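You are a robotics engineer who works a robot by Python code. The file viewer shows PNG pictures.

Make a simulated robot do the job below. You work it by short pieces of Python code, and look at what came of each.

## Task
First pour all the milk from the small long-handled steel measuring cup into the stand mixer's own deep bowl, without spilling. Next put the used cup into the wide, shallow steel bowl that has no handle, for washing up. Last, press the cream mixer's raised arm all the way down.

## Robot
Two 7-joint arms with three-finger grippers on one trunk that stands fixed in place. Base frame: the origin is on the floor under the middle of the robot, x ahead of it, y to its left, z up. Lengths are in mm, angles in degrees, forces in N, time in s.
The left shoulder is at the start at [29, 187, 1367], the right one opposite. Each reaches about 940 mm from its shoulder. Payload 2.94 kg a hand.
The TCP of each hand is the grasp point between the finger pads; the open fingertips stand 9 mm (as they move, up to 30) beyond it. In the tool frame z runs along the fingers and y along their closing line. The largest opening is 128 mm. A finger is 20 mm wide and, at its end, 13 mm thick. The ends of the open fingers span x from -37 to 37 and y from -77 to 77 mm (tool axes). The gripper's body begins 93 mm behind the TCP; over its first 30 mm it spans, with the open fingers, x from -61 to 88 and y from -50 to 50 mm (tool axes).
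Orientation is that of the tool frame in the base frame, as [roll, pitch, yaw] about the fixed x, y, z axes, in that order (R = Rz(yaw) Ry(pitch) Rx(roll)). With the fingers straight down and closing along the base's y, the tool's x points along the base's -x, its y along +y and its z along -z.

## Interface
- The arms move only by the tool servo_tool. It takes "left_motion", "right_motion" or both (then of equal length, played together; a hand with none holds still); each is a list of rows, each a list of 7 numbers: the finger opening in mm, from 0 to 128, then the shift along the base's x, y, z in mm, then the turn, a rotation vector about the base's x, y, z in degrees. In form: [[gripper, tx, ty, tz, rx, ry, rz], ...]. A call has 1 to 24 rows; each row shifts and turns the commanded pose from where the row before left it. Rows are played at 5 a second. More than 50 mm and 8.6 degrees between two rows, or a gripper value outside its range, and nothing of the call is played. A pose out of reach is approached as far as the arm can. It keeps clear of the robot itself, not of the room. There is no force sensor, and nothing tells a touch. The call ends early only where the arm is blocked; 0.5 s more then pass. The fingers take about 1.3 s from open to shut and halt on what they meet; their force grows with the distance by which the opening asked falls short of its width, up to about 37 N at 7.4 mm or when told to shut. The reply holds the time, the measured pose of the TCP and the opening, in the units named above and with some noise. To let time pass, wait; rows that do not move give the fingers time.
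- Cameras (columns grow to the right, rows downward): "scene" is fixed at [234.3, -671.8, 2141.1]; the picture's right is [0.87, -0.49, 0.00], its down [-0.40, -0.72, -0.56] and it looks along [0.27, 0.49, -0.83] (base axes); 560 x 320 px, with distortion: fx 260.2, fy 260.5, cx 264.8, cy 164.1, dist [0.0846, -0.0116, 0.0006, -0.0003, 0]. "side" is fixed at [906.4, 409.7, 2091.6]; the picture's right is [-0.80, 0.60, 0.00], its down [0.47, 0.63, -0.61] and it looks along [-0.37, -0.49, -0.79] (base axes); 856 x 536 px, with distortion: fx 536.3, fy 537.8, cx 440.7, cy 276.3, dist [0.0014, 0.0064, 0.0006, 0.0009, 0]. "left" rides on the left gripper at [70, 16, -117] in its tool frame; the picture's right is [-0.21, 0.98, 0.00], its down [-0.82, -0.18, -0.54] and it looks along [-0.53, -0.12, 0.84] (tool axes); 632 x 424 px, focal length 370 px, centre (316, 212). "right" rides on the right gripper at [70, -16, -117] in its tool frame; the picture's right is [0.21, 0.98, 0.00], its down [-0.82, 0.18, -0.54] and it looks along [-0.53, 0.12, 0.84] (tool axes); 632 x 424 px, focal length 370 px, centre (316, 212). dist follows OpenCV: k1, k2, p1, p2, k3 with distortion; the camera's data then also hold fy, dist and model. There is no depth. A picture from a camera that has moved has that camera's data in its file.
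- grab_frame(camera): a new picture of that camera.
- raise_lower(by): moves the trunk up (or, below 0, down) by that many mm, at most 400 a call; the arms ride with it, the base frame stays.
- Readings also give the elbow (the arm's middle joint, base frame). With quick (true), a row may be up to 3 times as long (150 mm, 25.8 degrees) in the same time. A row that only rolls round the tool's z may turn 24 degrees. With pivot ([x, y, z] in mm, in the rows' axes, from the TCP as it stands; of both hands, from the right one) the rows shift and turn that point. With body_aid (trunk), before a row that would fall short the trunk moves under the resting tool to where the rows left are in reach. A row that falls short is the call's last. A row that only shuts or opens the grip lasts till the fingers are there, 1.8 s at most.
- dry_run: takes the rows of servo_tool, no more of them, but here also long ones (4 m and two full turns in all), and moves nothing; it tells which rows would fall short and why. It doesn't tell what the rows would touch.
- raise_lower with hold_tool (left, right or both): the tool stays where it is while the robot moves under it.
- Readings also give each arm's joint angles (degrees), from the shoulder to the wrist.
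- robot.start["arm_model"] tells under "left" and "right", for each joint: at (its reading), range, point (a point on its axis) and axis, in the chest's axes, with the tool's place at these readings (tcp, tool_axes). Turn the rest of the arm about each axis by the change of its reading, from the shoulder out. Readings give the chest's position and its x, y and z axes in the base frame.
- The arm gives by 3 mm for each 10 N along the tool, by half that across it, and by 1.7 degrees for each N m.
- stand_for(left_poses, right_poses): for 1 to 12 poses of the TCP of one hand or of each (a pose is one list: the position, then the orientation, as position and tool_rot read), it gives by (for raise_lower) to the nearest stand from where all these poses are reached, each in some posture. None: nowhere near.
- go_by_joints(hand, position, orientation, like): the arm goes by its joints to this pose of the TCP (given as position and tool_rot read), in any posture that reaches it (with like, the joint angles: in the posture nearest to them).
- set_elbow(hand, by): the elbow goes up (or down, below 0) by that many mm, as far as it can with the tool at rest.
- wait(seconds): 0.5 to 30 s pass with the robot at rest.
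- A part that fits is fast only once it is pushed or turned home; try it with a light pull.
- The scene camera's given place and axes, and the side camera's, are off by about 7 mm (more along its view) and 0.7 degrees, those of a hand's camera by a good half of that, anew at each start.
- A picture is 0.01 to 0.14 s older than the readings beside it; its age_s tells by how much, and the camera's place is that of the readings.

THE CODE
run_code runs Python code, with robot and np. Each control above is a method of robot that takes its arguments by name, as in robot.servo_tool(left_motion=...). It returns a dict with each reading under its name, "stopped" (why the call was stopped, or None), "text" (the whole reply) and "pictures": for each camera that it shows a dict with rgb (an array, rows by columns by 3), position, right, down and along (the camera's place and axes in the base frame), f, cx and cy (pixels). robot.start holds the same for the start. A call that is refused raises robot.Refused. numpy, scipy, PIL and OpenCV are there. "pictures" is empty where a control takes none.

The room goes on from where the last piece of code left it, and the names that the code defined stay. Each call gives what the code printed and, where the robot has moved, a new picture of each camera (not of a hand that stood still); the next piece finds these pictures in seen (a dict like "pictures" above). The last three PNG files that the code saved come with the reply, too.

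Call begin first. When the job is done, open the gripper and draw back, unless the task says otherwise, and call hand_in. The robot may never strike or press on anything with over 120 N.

Request:
begin()

```text
The code runs in /workdir/runs/start0.
time: 0.0
left_position: [335.5, 41.6, 1573.8]
left_tool_rot: [-179.9, 0.0, 180.0]
left_width: 127.9
left_joint angles: [148.3, 57.8, -79.0, 85.0, -39.2, 115.2, -107.9]
left_elbow: [226.4, 314.4, 1649.0]
right_position: [262.1, -215.0, 1573.0]
right_tool_rot: [-179.9, -0.1, -180.0]
right_width: 128.2
right_joint angles: [15.8, 145.9, 37.7, 90.2, -24.7, 114.9, -141.3]
right_elbow: [23.8, -389.5, 1644.4]
trunk travel left (down, up): [-538.0, 9.0]
chest position: [-8.8, 0.1, 1335.0]
chest axes: [[0.9874, 0.0, -0.1583], [0.0, 1.0, 0.0], [0.1583, 0.0, 0.9874]]
at 0 s; pictures: scene, right, left, side
```

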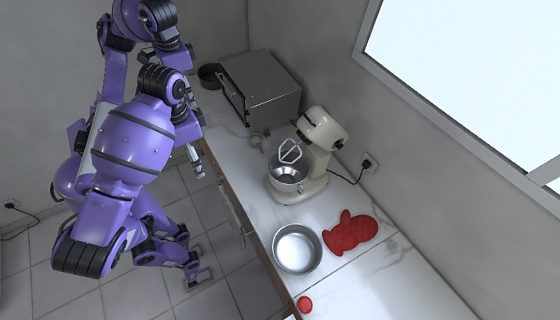

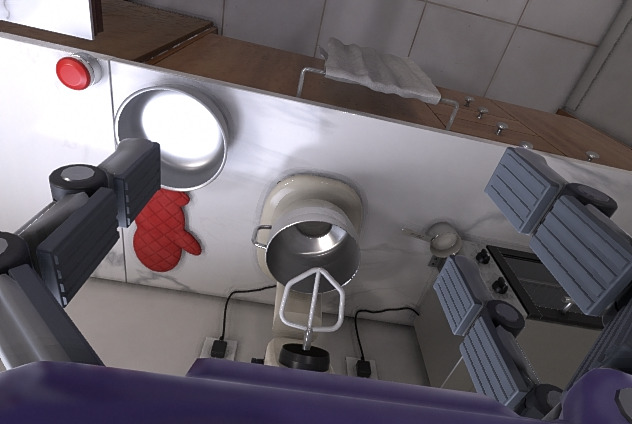

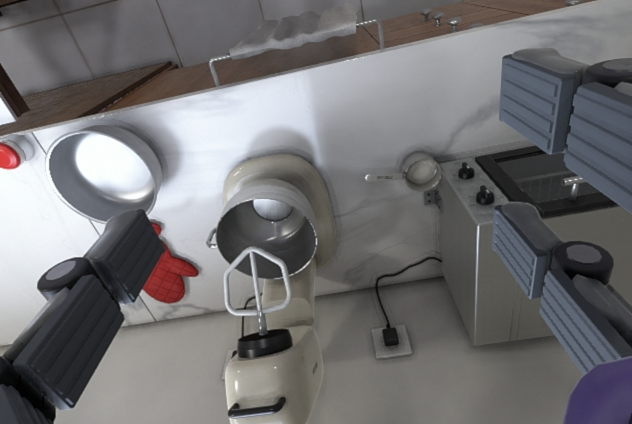

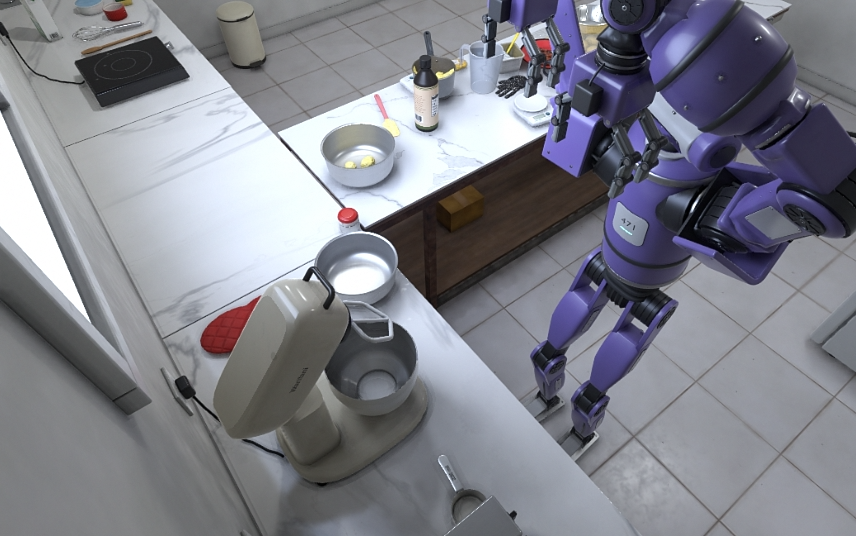

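```python
import json, cv2
from PIL import Image
print(robot.start.keys())
for k,v in robot.start['pictures'].items():
    print(k,{a:(b if a!='rgb' else b.shape) for a,b in v.items()})
print(robot.start['arm_model'])
print(robot.start['text'])
P0=robot.start['pictures']
def crop(p,box,s,name):
    im=Image.fromarray(p['rgb']).crop(box)
    im=im.resize((int(im.width*s),int(im.height*s)),Image.LANCZOS); im.save(name)
crop(P0['side'],(180,200,560,536),3,'a.png')
crop(P0['left'],(180,110,520,424),3,'b.png')
crop(P0['scene'],(190,40,400,320),4,'c.png')
```

```text
dict_keys(['stopped', 'text', 'time', 'left_position', 'left_tool_rot', 'left_width', 'left_joint angles', 'left_elbow', 'right_position', 'right_tool_rot', 'right_width', 'right_joint angles', 'right_elbow', 'trunk travel left (down, up)', 'chest position', 'chest axes', 'pictures', 'arm_model'])
scene {'position': array([ 234.3, -671.8, 2141.1]), 'right': array([ 0.8734, -0.487 ,  0.    ]), 'down': array([-0.4043, -0.725 , -0.5576]), 'along': array([ 0.2716,  0.487 , -0.8301]), 'f': 260.2, 'cx': 264.8, 'cy': 164.1, 'fy': 260.5, 'dist': array([ 0.0846, -0.0116,  0.0006, -0.0003,  0.    ]), 'model': 'radial', 'age_s': 0.041, 'rgb': (320, 560, 3)}
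right {'position': array([ 190.2, -231.3, 1690.5]), 'right': array([-2.155e-01,  9.765e-01, -4.000e-04]), 'down': array([0.8216, 0.1817, 0.5403]), 'along': array([ 0.5277,  0.1161, -0.8414]), 'f': 369.5, 'cx': 316.0, 'cy': 212.0, 'age_s': 0.015, 'rgb': (424, 632, 3)}
left {'position': array([ 265. ,   56.2, 1692. ]), 'right': array([2.142e-01, 9.768e-01, 8.000e-04]), 'down': array([ 0.8213, -0.1805,  0.5412]), 'along': array([ 0.5288, -0.1153, -0.8409]), 'f': 369.5, 'cx': 316.0, 'cy': 212.0, 'age_s': 0.03, 'rgb': (424, 632, 3)}
side {'position': array([ 906.4,  409.7, 2091.6]), 'right': array([-0.7988,  0.6015,  0.    ]), 'down': array([ 0.475 ,  0.6308, -0.6135]), 'along': array([-0.3691, -0.4901, -0.7897]), 'f': 536.3, 'cx': 440.7, 'cy': 276.3, 'fy': 537.8, 'dist': array([0.0014, 0.0064, 0.0006, 0.0009, 0.    ]), 'model': 'radial', 'age_s': 0.021, 'rgb': (536, 856, 3)}
{'left': {'at': [148.26, 57.79, -78.96, 84.99, -39.21, 115.16, -107.91], 'range': [[-66.0, 170.0], [-23.0, 147.0], [-147.0, 147.0], [2.0, 144.0], [-164.0, 164.0], [-115.0, 115.0], [-172.0, 172.0]], 'point': [[20.0, 125.6, 0.0], [31.4, 186.8, 38.1], [75.0, 233.8, 126.5], [182.2, 315.4, 345.0], [216.5, 238.7, 419.0], [263.8, 41.9, 525.1], [272.6, 41.9, 470.8]], 'axis': [[0.0, -0.9553, -0.2955], [-0.8504, -0.1555, 0.5026], [-0.3995, -0.4308, -0.8092], [0.9002, -0.0176, -0.435], [-0.2074, 0.8612, -0.464], [0.9395, 0.3075, 0.1507], [-0.1584, 0.0002, 0.9874]], 'slides': [False, False, False, False, False, False, False], 'tcp': [301.6, 41.9, 290.1], 'tool_axes': [[-0.9874, -0.0001, -0.1584], [-0.0001, 1.0, -0.0002], [0.1584, -0.0002, -0.9874]]}, 'right': {'at': [15.75, 145.94, 37.72, 90.23, -24.66, 114.87, -141.3], 'range': [[-66.0, 170.0], [-23.0, 147.0], [-147.0, 147.0], [2.0, 144.0], [-164.0, 164.0], [-115.0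, 115.0], [-172.0, 172.0]], 'point': [[20.0, -125.6, 0.0], [25.9, -198.4, 0.8], [7.3, -260.3, 88.8], [-16.2, -387.1, 310.7], [46.5, -343.7, 392.7], [191.0, -214.1, 513.2], [199.8, -214.1, 458.9]], 'axis': [[0.0, -0.9553, 0.2955], [-0.9624, -0.0802, -0.2594], [-0.1699, -0.567, 0.806], [-0.7563, 0.5994, 0.2622], [0.6325, 0.5673, 0.5274], [-0.6175, 0.7803, -0.0989], [0.1584, 0.0001, -0.9874]], 'slides': [False, False, False, False, False, False, False], 'tcp': [228.7, -214.1, 278.2], 'tool_axes': [[-0.9874, -0.0001, -0.1584], [-0.0002, 1.0, 0.0001], [0.1584, 0.0001, -0.9874]]}}
time: 0.0
left_position: [335.5, 41.6, 1573.8]
left_tool_rot: [-179.9, 0.0, 180.0]
left_width: 127.9
left_joint angles: [148.3, 57.8, -79.0, 85.0, -39.2, 115.2, -107.9]
left_elbow: [226.4, 314.4, 1649.0]
right_position: [262.1, -215.0, 1573.0]
right_tool_rot: [-179.9, -0.1, -180.0]
right_width: 128.2
right_joint angles: [15.8, 145.9, 37.7, 90.2, -24.7, 114.9, -141.3]
right_elbow: [23.8, -389.5, 1644.4]
trunk travel left (down, up): [-538.0, 9.0]
chest position: [-8.8, 0.1, 1335.0]
chest axes: [[0.9874, 0.0, -0.1583], [0.0, 1.0, 0.0], [0.1583, 0.0, 0.9874]]
at 0 s; pictures: a.png, b.png, c.png
```

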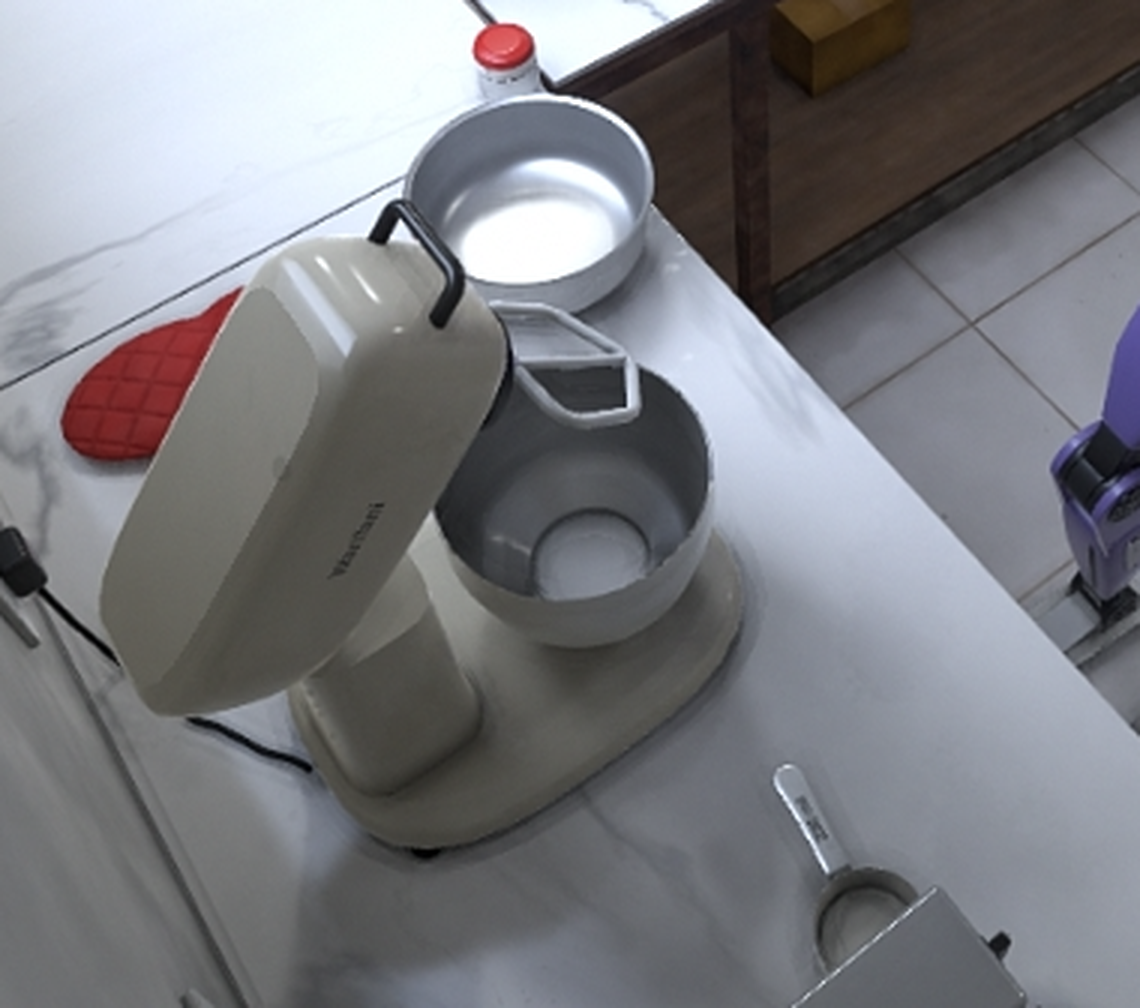

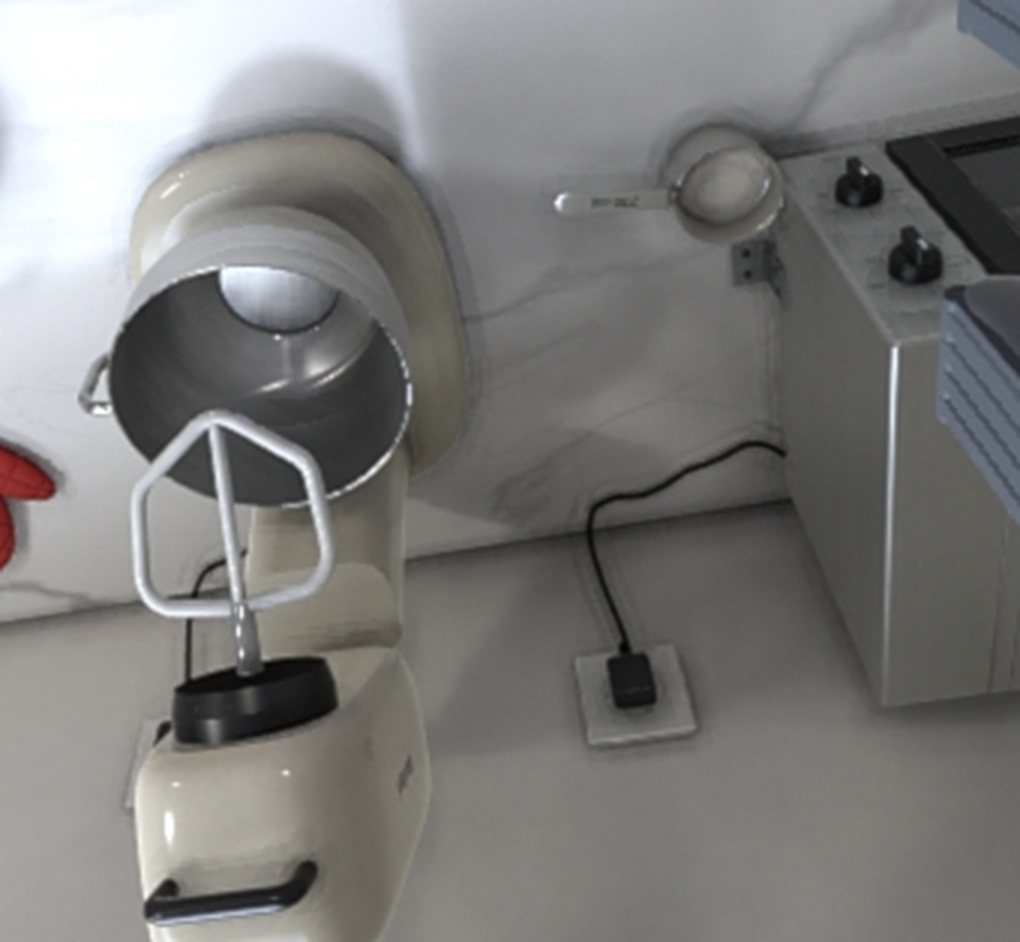

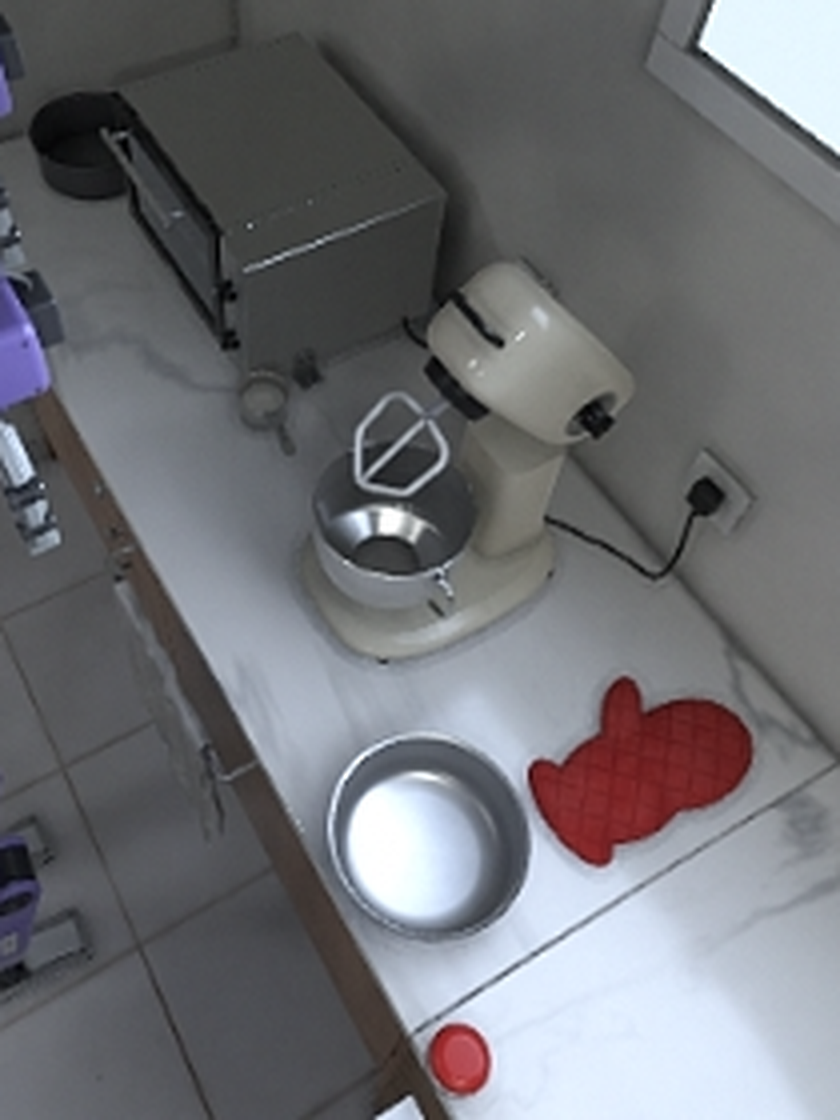

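```python
from scipy.spatial.transform import Rotation as Rot
from scipy.optimize import least_squares
np.set_printoptions(precision=1,suppress=True,linewidth=160)
def Kd(p):
    return np.array([[p['f'],0,p['cx']],[0,p.get('fy',p['f']),p['cy']],[0,0,1.]]), np.array(p.get('dist',np.zeros(5)),float)
def Rc(p): return np.array([p['right'],p['down'],p['along']],float)
def ray(p,uv):
    K,d=Kd(p); n=cv2.undistortPoints(np.array([[uv]],float),K,d)[0,0]
    v=Rc(p).T@np.array([n[0],n[1],1.]); return np.array(p['position'],float),v/np.linalg.norm(v)
def proj(p,X):
    X=np.atleast_2d(np.array(X,float)); K,d=Kd(p)
    Xc=(X-np.array(p['position']))@Rc(p).T
    return cv2.projectPoints(Xc,np.zeros(3),np.zeros(3),K,d)[0][:,0]
def onz(p,uv,z):
    o,v=ray(p,uv); return o+v*(z-o[2])/v[2]
def tri(obs,verbose=True):
    A=np.zeros((3,3));b=np.zeros(3)
    for p,uv in obs:
        o,v=ray(p,uv);M=np.eye(3)-np.outer(v,v);A+=M;b+=M@o
    X=np.linalg.solve(A,b)
    if verbose: print(X,'res',[np.round(proj(p,X)[0]-np.array(uv),1).tolist() for p,uv in obs])
    return X
L,R_,S,C=P0['left'],P0['right'],P0['side'],P0['scene']
print('handle tip'); tri([(L,(366,178)),(S,(442,456)),(C,(262.5,153)),(R_,(402,229))])
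print('cup rim c'); tri([(L,(423,175)),(C,(256,139)),(R_,(446,240))])
print('beater tip'); tri([(L,(251,248)),(S,(390,319)),(R_,(317,269)),(C,(279.5,160))])
print('mixer bowl rim c'); tri([(L,(267,238)),(S,(371,360)),(R_,(313,256)),(C,(288.5,167))])
print('wide bowl rim c'); tri([(L,(102,178)),(S,(356,263)),(R_,(171,138)),(C,(297,249))])
print('red cap'); tri([(L,(6,155)),(S,(348,215)),(R_,(73,72)),(C,(305,304.5))])
print('head handle'); tri([(L,(256,411)),(S,(323,279)),(C,(309,120))])
crop(R_,(230,150,500,400),4,'a.png')
```

```text
handle tip
[657.5  89.5 954.2] res [[2.0, -3.2], [1.7, -2.5], [2.1, 0.3], [1.1, 1.2]]
cup rim c
[669.5 206.1 955.7] res [[-1.7, -5.3], [0.7, -0.7], [-0.1, 2.6]]
beater tip
[ 623.6 -131.  1188.2] res [[3.1, -3.6], [1.5, -3.5], [1.7, 0.4], [2.5, 0.0]]
mixer bowl rim c
[ 681.  -129.1 1085.1] res [[3.6, -3.1], [2.1, -3.4], [0.3, 0.9], [2.3, 0.1]]
wide bowl rim c
[ 527.2 -458.1  981.3] res [[6.5, -1.5], [3.3, -4.0], [-0.1, 1.2], [2.6, 0.8]]
red cap
[ 442.6 -645.9  959.5] res [[7.1, -0.9], [3.2, -3.8], [0.8, 1.2], [2.8, 1.0]]
head handle
[ 737.2 -133.9 1401.3] res [[-0.7, -9.4], [0.1, -2.5], [1.6, -2.6]]
at 0 s; pictures: a.png
```

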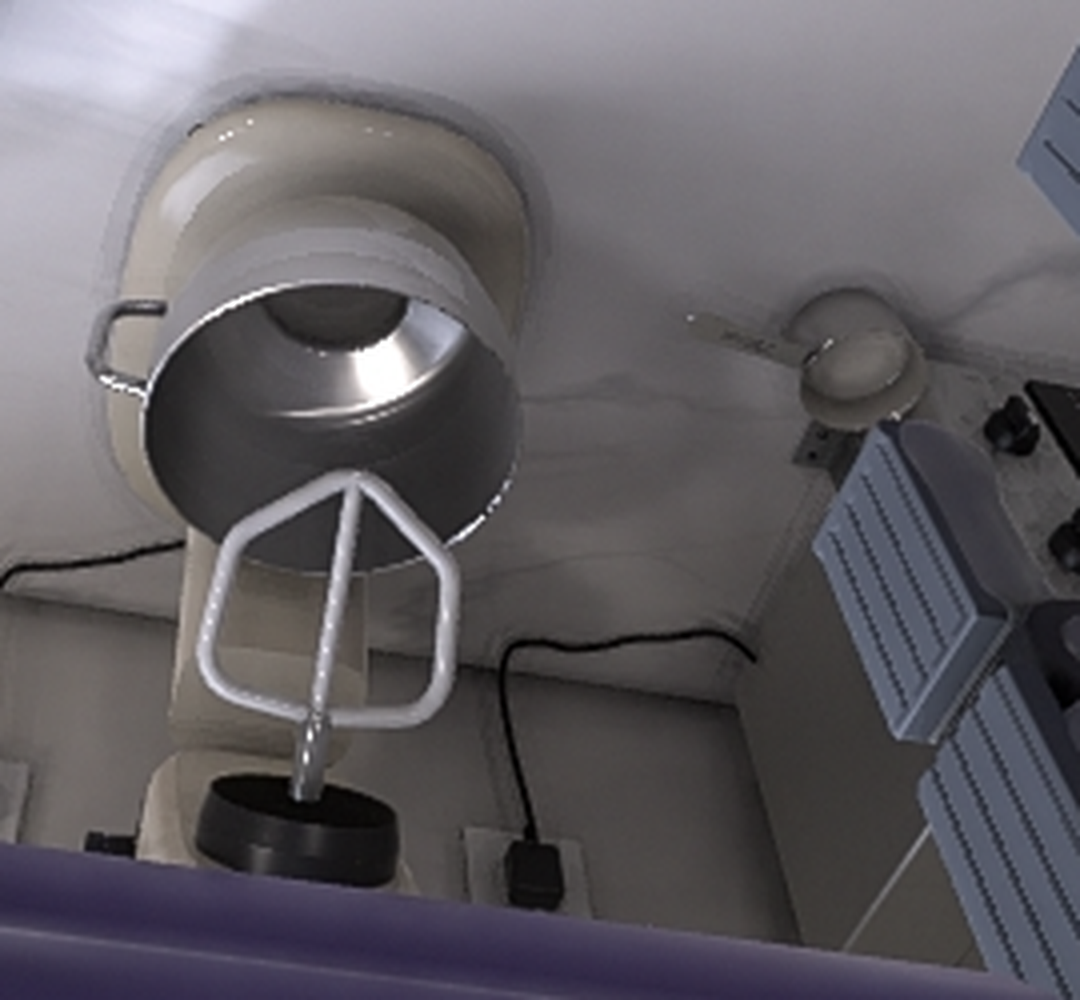

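```python
ST=dict(robot.start)
def upd(r):
    global ST
    for k,v in r.items():
        if k not in('pictures',): ST[k]=v
    return r
def pose(h): return np.array(ST[h+'_position'],float), Rot.from_euler('xyz',ST[h+'_tool_rot'],degrees=True)
def eul(R): return R.as_euler('xyz',degrees=True).tolist()
def show(h=None):
    for a in ([h] if h else ['left','right']):
        print(a,ST[a+'_position'],ST[a+'_tool_rot'],'w',ST[a+'_width'],'q',ST[a+'_joint angles'],'elb',ST[a+'_elbow'])
    print('t',ST['time'],'stopped',ST.get('stopped'),'chest',ST['chest position'],ST['chest axes'][0],ST['trunk travel left (down, up)'])
def toolR(z,x):
    z=np.array(z,float);z/=np.linalg.norm(z);x=np.array(x,float);x-=z*(x@z);x/=np.linalg.norm(x)
    return Rot.from_matrix(np.array([x,np.cross(z,x),z]).T)
def down(yaw): return Rot.from_euler('xyz',[180,0,yaw],degrees=True)
def P6(p,R): return [float(a) for a in p]+eul(R)
for h,p,R in [('left',(669,206,935),down(180)),('left',(669,206,935),down(0)),('left',(669,206,935),down(90)),('right',(669,206,935),down(180)),('right',(669,206,935),toolR((.6,.35,-.7),(0,0,-1))),
              ('left',(527,-458,935),down(180)),('left',(527,-440,935),toolR((.3,-.4,-.85),(0,0,-1))),('right',(527,-458,935),down(180)),
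              ('left',(660,-90,1140),toolR((.7,-.7,.2),(0,0,1))),('left',(660,-90,1140),toolR((.7,-.7,.2),(0,0,-1))),
              ('right',(760,-130,1400),toolR((.7,0,-.7),(0,0,-1))),('right',(640,-130,1280),down(180))]:
    try:
        r=robot.stand_for(**{h+'_poses':[P6(p,R)]}); print(h,p,np.array(eul(R)),r['text'])
    except Exception as e: print(h,p,'ERR',e)
```

```text
left (669, 206, 935) [180.   0. 180.] by: -200.0
left (669, 206, 935) [180.   0.   0.] by: -200.0
left (669, 206, 935) [180.   0.  90.] by: -200.0
right (669, 206, 935) [180.   0. 180.] by: None
right (669, 206, 935) [-180.    44.8 -149.7] by: -100.0
left (527, -458, 935) [180.   0. 180.] by: None
left (527, -440, 935) [180.   30.5 126.9] by: -200.0
right (527, -458, 935) [180.   0. 180.] by: -100.0
left (660, -90, 1140) [  0.  -78.6 135. ] by: 0.0
left (660, -90, 1140) [  0.   78.6 -45. ] by: 0.0
right (760, -130, 1400) [180.  45. 180.] by: 0.0
right (640, -130, 1280) [180.   0. 180.] by: -100.0
at 0 s; pictures: scene, side
```

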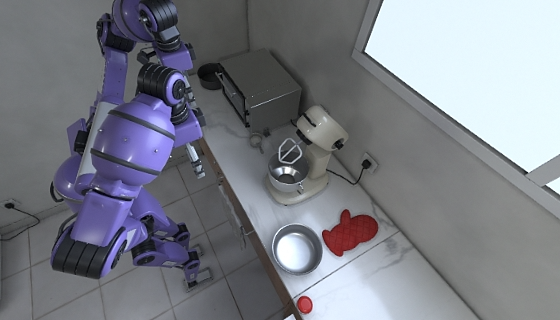

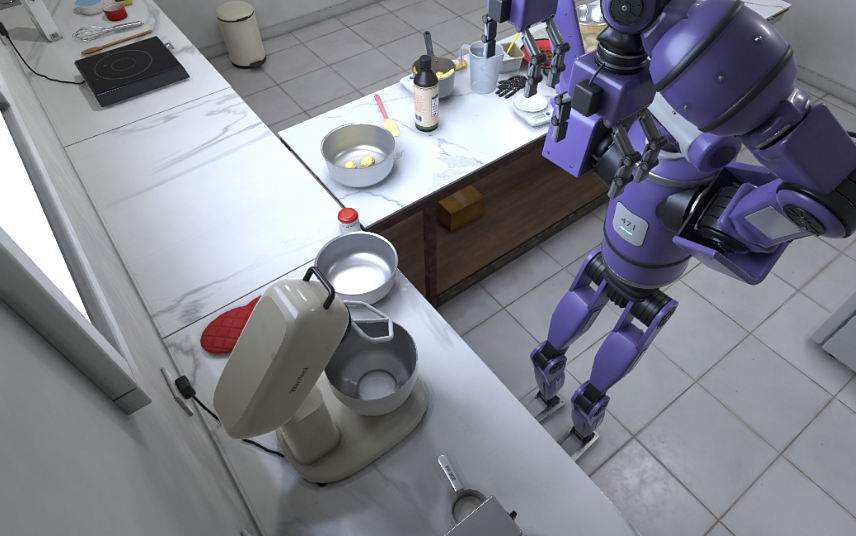

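```python
r=upd(robot.raise_lower(by=-120)); print(r['text'])
```

```text
time: 2.0
left_position: [355.9, 41.2, 1436.9]
left_tool_rot: [-179.8, -3.2, -179.9]
left_width: 127.9
left_joint angles: [169.6, 61.7, -81.8, 90.4, -33.9, 115.0, -101.1]
left_elbow: [288.5, 327.7, 1511.1]
right_position: [335.7, -214.3, 1393.7]
right_tool_rot: [-179.8, -11.0, -180.0]
right_width: 128.2
right_joint angles: [31.4, 146.7, 30.7, 93.6, -22.2, 115.2, -140.4]
right_elbow: [121.3, -388.5, 1506.3]
trunk travel left (down, up): [-418.0, 129.0]
chest position: [50.5, -0.3, 1210.9]
chest axes: [[0.8886, 0.0, -0.4586], [0.0, 1.0, 0.0], [0.4586, 0.0, 0.8886]]
the left hand was carried 20.0 mm aside
the right hand was carried 75.0 mm aside
at 2 s; pictures: scene, right, left, side
```

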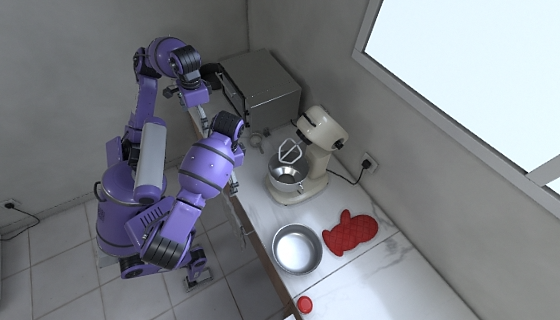

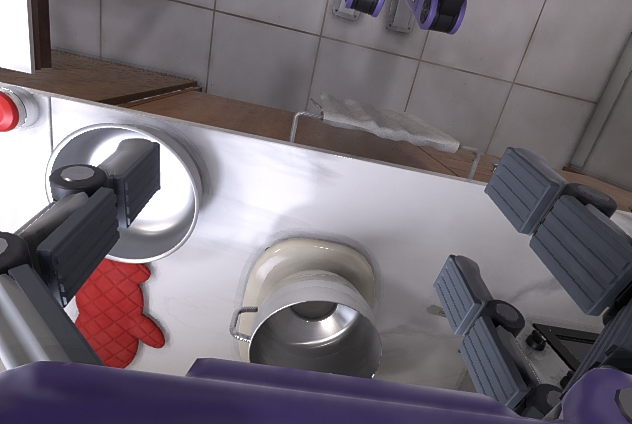

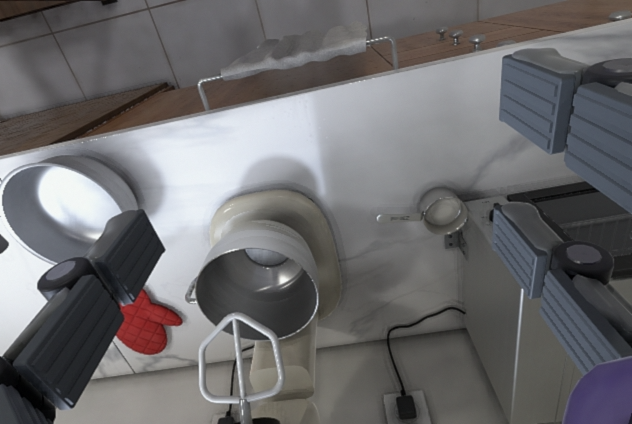

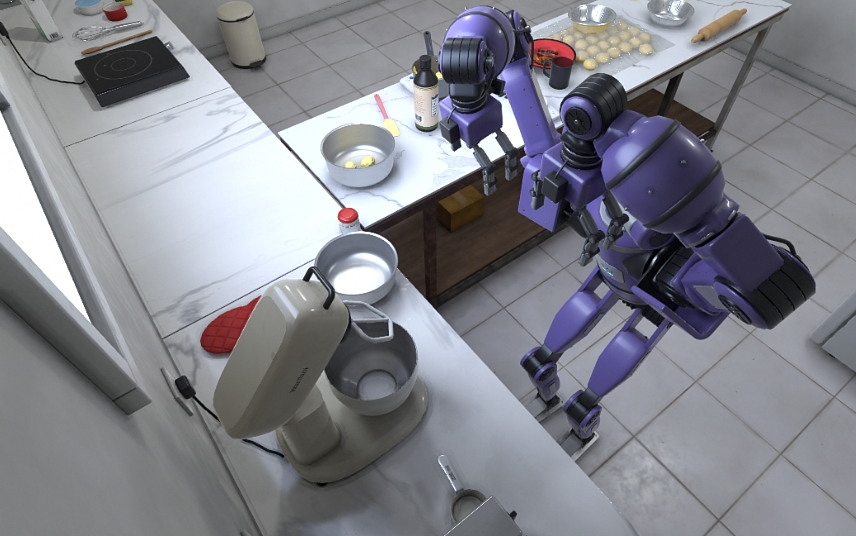

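```python
P1=dict(seen)
AM=robot.start['arm_model']
def chest():
    return np.array(ST['chest position'],float),np.array(ST['chest axes'],float).T
def fk(h,q,ch=None,pts=False):
    m=AM[h]; cp,cR=ch or chest()
    Rr=np.eye(3);t=np.zeros(3);out=[]
    for i in range(7):
        a=np.array(m['axis'][i]);a=a/np.linalg.norm(a);p=np.array(m['point'][i])
        out.append(cp+cR@(Rr@p+t))
        Ri=Rot.from_rotvec(a*np.radians(q[i]-m['at'][i])).as_matrix()
        t=t+Rr@(p-Ri@p);Rr=Rr@Ri
    P=cp+cR@(Rr@np.array(m['tcp'])+t); M=cR@Rr@np.array(m['tool_axes']).T
    return (P,Rot.from_matrix(M),np.array(out)) if pts else (P,Rot.from_matrix(M))
for h in('left','right'):
    P,R,o=fk(h,ST[h+'_joint angles'],pts=True);print(P,np.array(eul(R)),o)
def ik(h,p,R,q0,ch=None,wq=0.02,margin=3):
    lo,hi=np.array(AM[h]['range']).T;q0=np.clip(np.array(q0,float),lo+margin+.01,hi-margin-.01)
    def f(q):
        P,M=fk(h,q,ch);return np.r_[P-p,np.degrees((M*R.inv()).as_rotvec())*4,wq*(q-q0)]
    s=least_squares(f,q0,bounds=(lo+margin,hi-margin));return s.x,np.linalg.norm(s.fun[:3]),np.linalg.norm(s.fun[3:6])/4
GR={'left':128,'right':128}
def rows_to(h,p=None,R=None,g=None,step=40,astep=7,start=None,n=None):
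    p0,R0=start or pose(h)
    p=p0 if p is None else np.array(p,float);R=R0 if R is None else R
    d=p-p0;rv=np.degrees((R*R0.inv()).as_rotvec())
    n=n or max(1,int(np.ceil(max(np.linalg.norm(d)/step,np.linalg.norm(rv)/astep))))
    g=GR[h] if g is None else g
    return [[float(g)]+(d/n).tolist()+(rv/n).tolist() for _ in range(n)]
def play(h,rows,**kw):
    for i in range(0,len(rows),24):
        r=upd(robot.servo_tool(**{h+'_motion':rows[i:i+24]},**kw)); GR[h]=rows[min(i+23,len(rows)-1)][0]
        if r['stopped']: print('STOPPED',r['stopped'],r['text']);return r
    return r
def move(h,p=None,R=None,g=None,step=40,astep=7,**kw):
    r=play(h,rows_to(h,p,R,g,step,astep),**kw);show(h);return r
def dry(h,wps):
    rows=[];s=pose(h)
    for p,R in wps:
        rows+=rows_to(h,p,R,start=s,n=1);s=(np.array(p,float),R)
    r=robot.dry_run(**{h+'_motion':rows});print(r['text']);return r
dry('left',[((520,150,1200),down(180))])
dry('right',[((420,-380,1250),down(180))])
```

```text
[ 355.    41.3 1437. ] [-179.7   -3.  -179.9] [[  68.3  125.3 1201.7]
 [  90.5  185.6 1236.2]
 [ 146.9  236.1 1314.9]
 [ 284.9  326.3 1511.7]
 [ 322.4  245.2 1579.2]
 [ 367.5   42.6 1674.7]
 [ 364.6   42.3 1619.8]]
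[ 336.3 -214.2 1395.2] [-179.9  -10.9  180. ] [[  68.3 -125.9 1201.7]
 [  79.7 -198.  1199.3]
 [  84.9 -260.9 1288.3]
 [ 121.2 -390.9 1506.6]
 [ 206.3 -345.7 1563.6]
 [ 381.1 -213.8 1628.9]
 [ 370.8 -213.9 1574.9]]
every row is in reach
every row is in reach
at 2 s; pictures: scene, side
```

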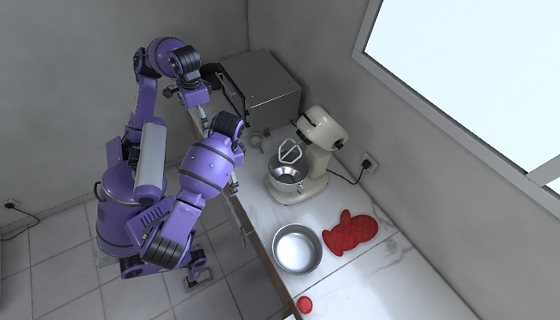

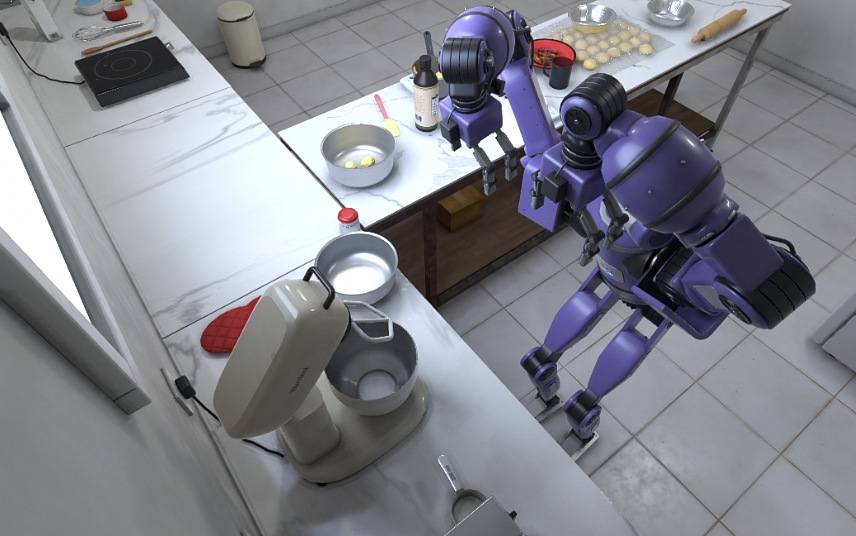

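```python
move('right',(420,-400,1250),down(180))
move('left',(520,150,1200),down(180))
```

```text
right [422.9, -399.6, 1249.0] [179.8, -0.3, 179.9] w 128.2 q [38.4, 110.9, 21.9, 101.9, -62.0, 115.2, -148.7] elb [154.4, -529.7, 1332.8]
t 4.3 stopped None chest [52.7, -0.5, 1209.9] [0.8877, -0.0001, -0.4605] [-418.0, 129.0]
left [521.5, 147.6, 1200.5] [180.0, 0.2, 179.6] w 127.9 q [142.3, 76.4, -88.5, 105.6, -61.9, 95.8, -120.9] elb [329.0, 420.9, 1387.1]
t 6.4 stopped None chest [52.4, -0.5, 1210.0] [0.8879, 0.0, -0.4601] [-418.0, 129.0]
at 6 s; pictures: scene, right, left, side
```

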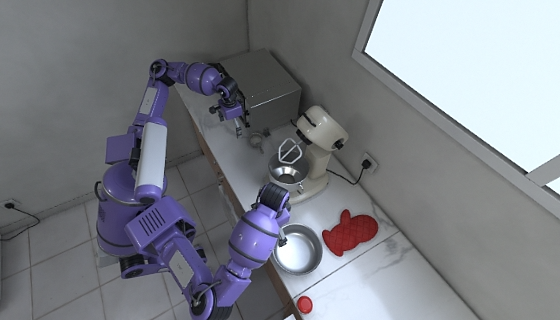

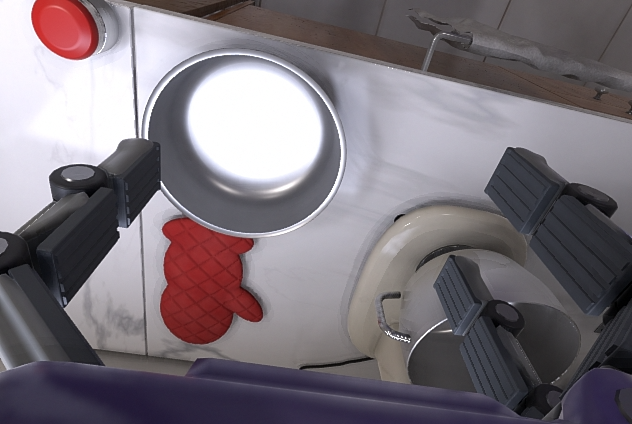

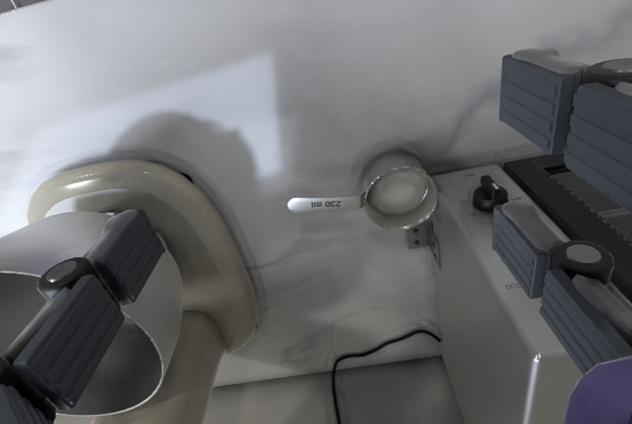

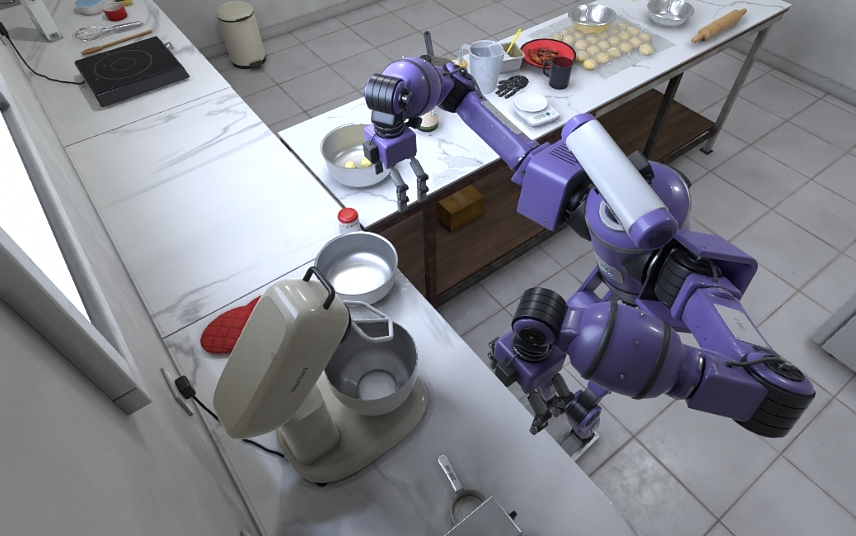

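```python
P2=dict(seen)
crop(P2['left'],(270,130,520,290),5,'a.png')
move('left',(560,130,1060),down(180))
P3={'left':robot.grab_frame(camera='left')['pictures']['left']}
crop(P3['left'],(250,100,600,330),4,'b.png')
```

```text
left [559.9, 130.4, 1060.4] [179.6, -0.2, -179.8] w 127.9 q [130.8, 70.7, -94.6, 106.3, -72.3, 81.3, -119.4] elb [369.6, 405.6, 1343.2]
t 7.8 stopped None chest [51.9, -0.8, 1209.0] [0.8873, 0.0, -0.4611] [-418.0, 129.0]
at 8 s; pictures: scene, left, side, a.png, b.png
```

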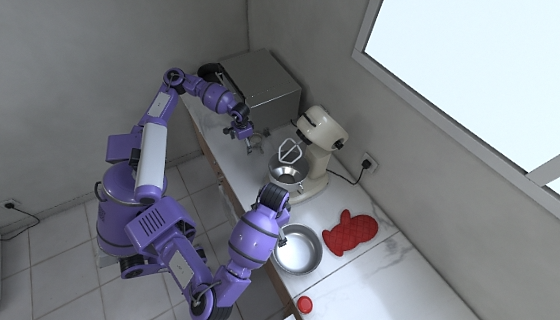

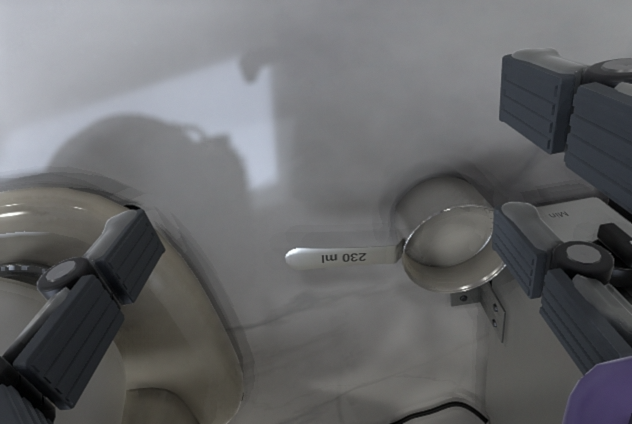

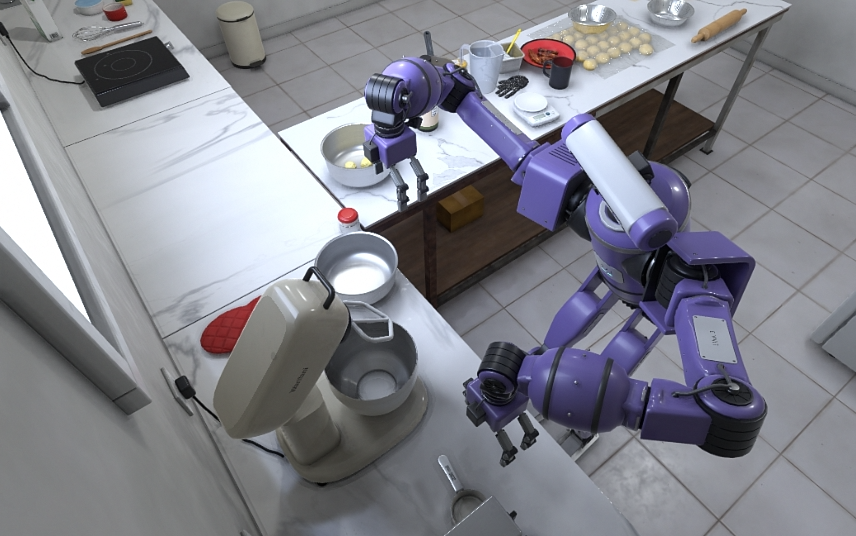

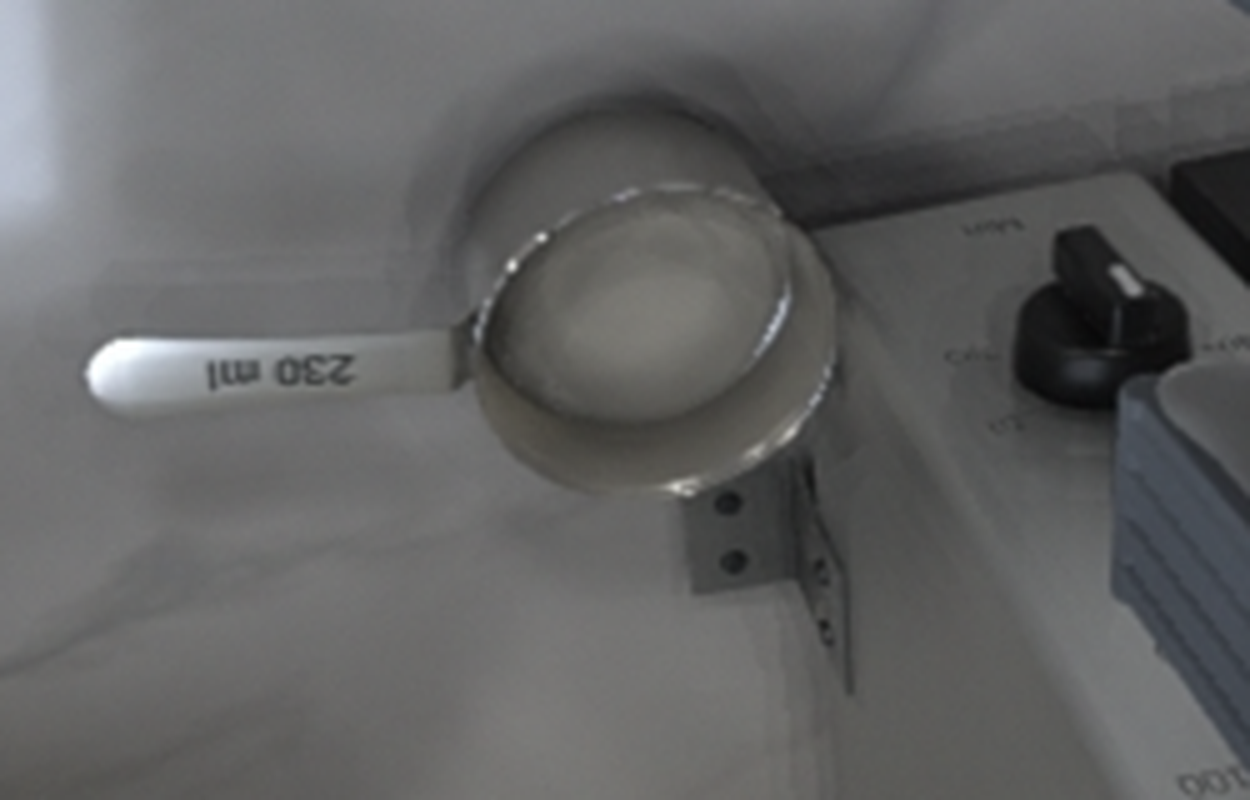

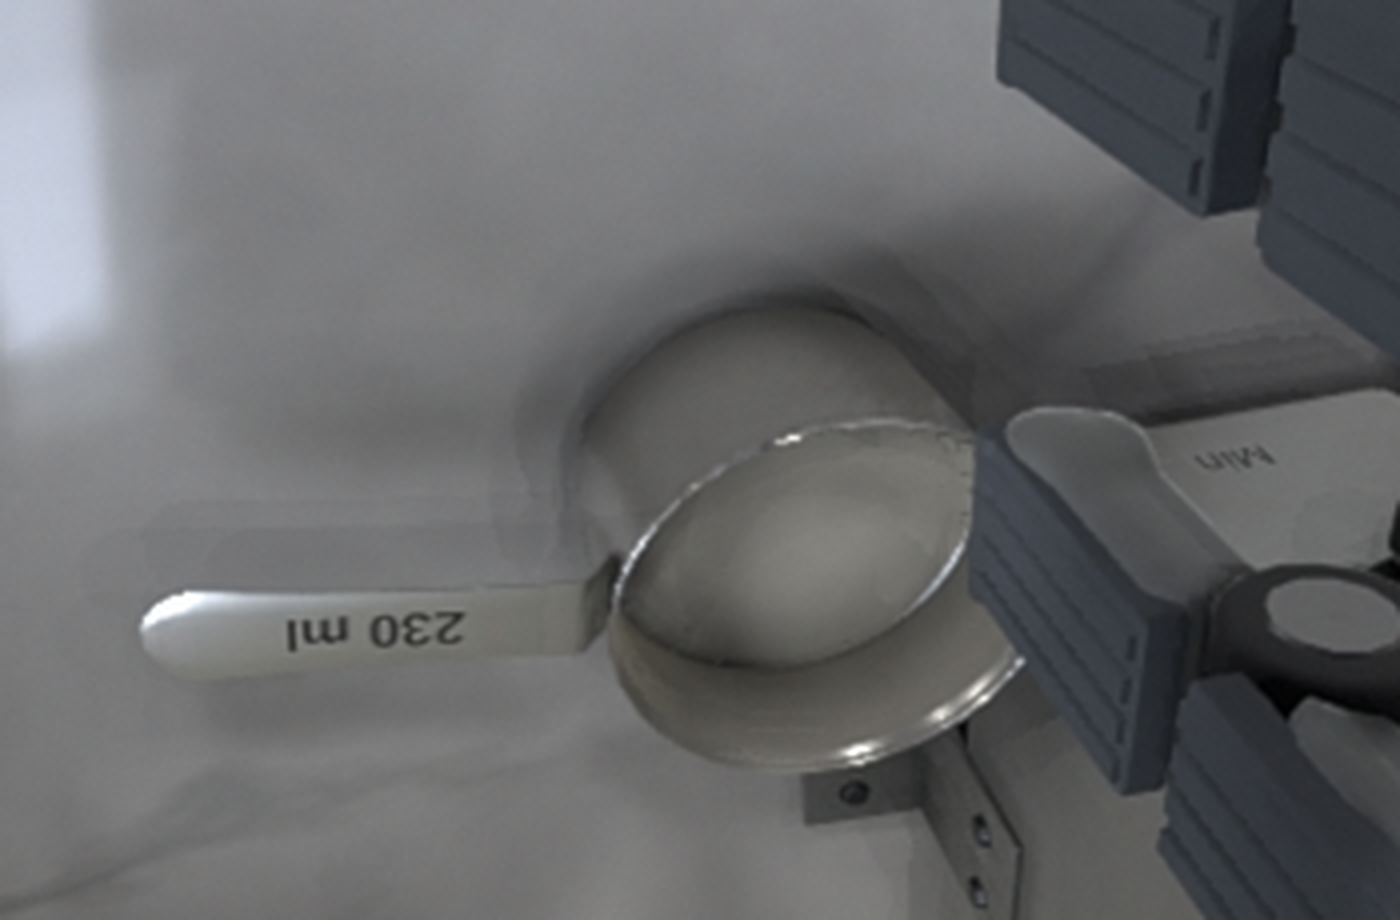

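```python
l0,l1,l2,l3=P0['left'],P1['left'],P2['left'],P3['left']
print('oven top corner');tri([(l0,(477.5,225)),(l1,(522,291)),(l2,(537,358))])
print('handle tip');tri([(l0,(365.5,178)),(l1,(376,218)),(l2,(287,205.5)),(l3,(285,257.5))])
print('screw');tri([(l2,(416.8,242.2)),(l3,(463.5,298.2))])
print('handle root a');tri([(l2,(360.2,196)),(l3,(395.5,245.7))])
print('handle root b');tri([(l2,(360.2,208)),(l3,(395.5,262.7))])
move('left',(540,230,1060),down(180))
P4={'left':robot.grab_frame(camera='left')['pictures']['left']}
crop(P4['left'],(130,130,480,360),4,'a.png')
```

```text
oven top corner
[ 675.6  249.8 1175.6] res [[1.0, 0.4], [0.7, -1.5], [-4.4, 1.7]]
handle tip
[661.7  82.6 957.3] res [[-0.1, -0.3], [0.3, 0.8], [0.2, -0.3], [-0.6, -0.7]]
screw
[779.5 229.6 919.3] res [[0.0, -0.1], [-0.1, 0.0]]
handle root a
[663.8 166.2 964.4] res [[0.1, -0.1], [-0.2, 0.1]]
handle root b
[676.8 163.9 968.1] res [[0.3, -0.3], [-0.5, 0.4]]
left [540.5, 231.1, 1059.2] [-179.7, 0.0, -179.8] w 127.9 q [129.4, 85.5, -95.7, 111.2, -73.4, 82.1, -129.4] elb [303.1, 468.4, 1335.4]
t 9.0 stopped None chest [52.5, -0.2, 1207.9] [0.8868, 0.0002, -0.4622] [-418.0, 129.0]
at 9 s; pictures: scene, left, side, a.png
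```

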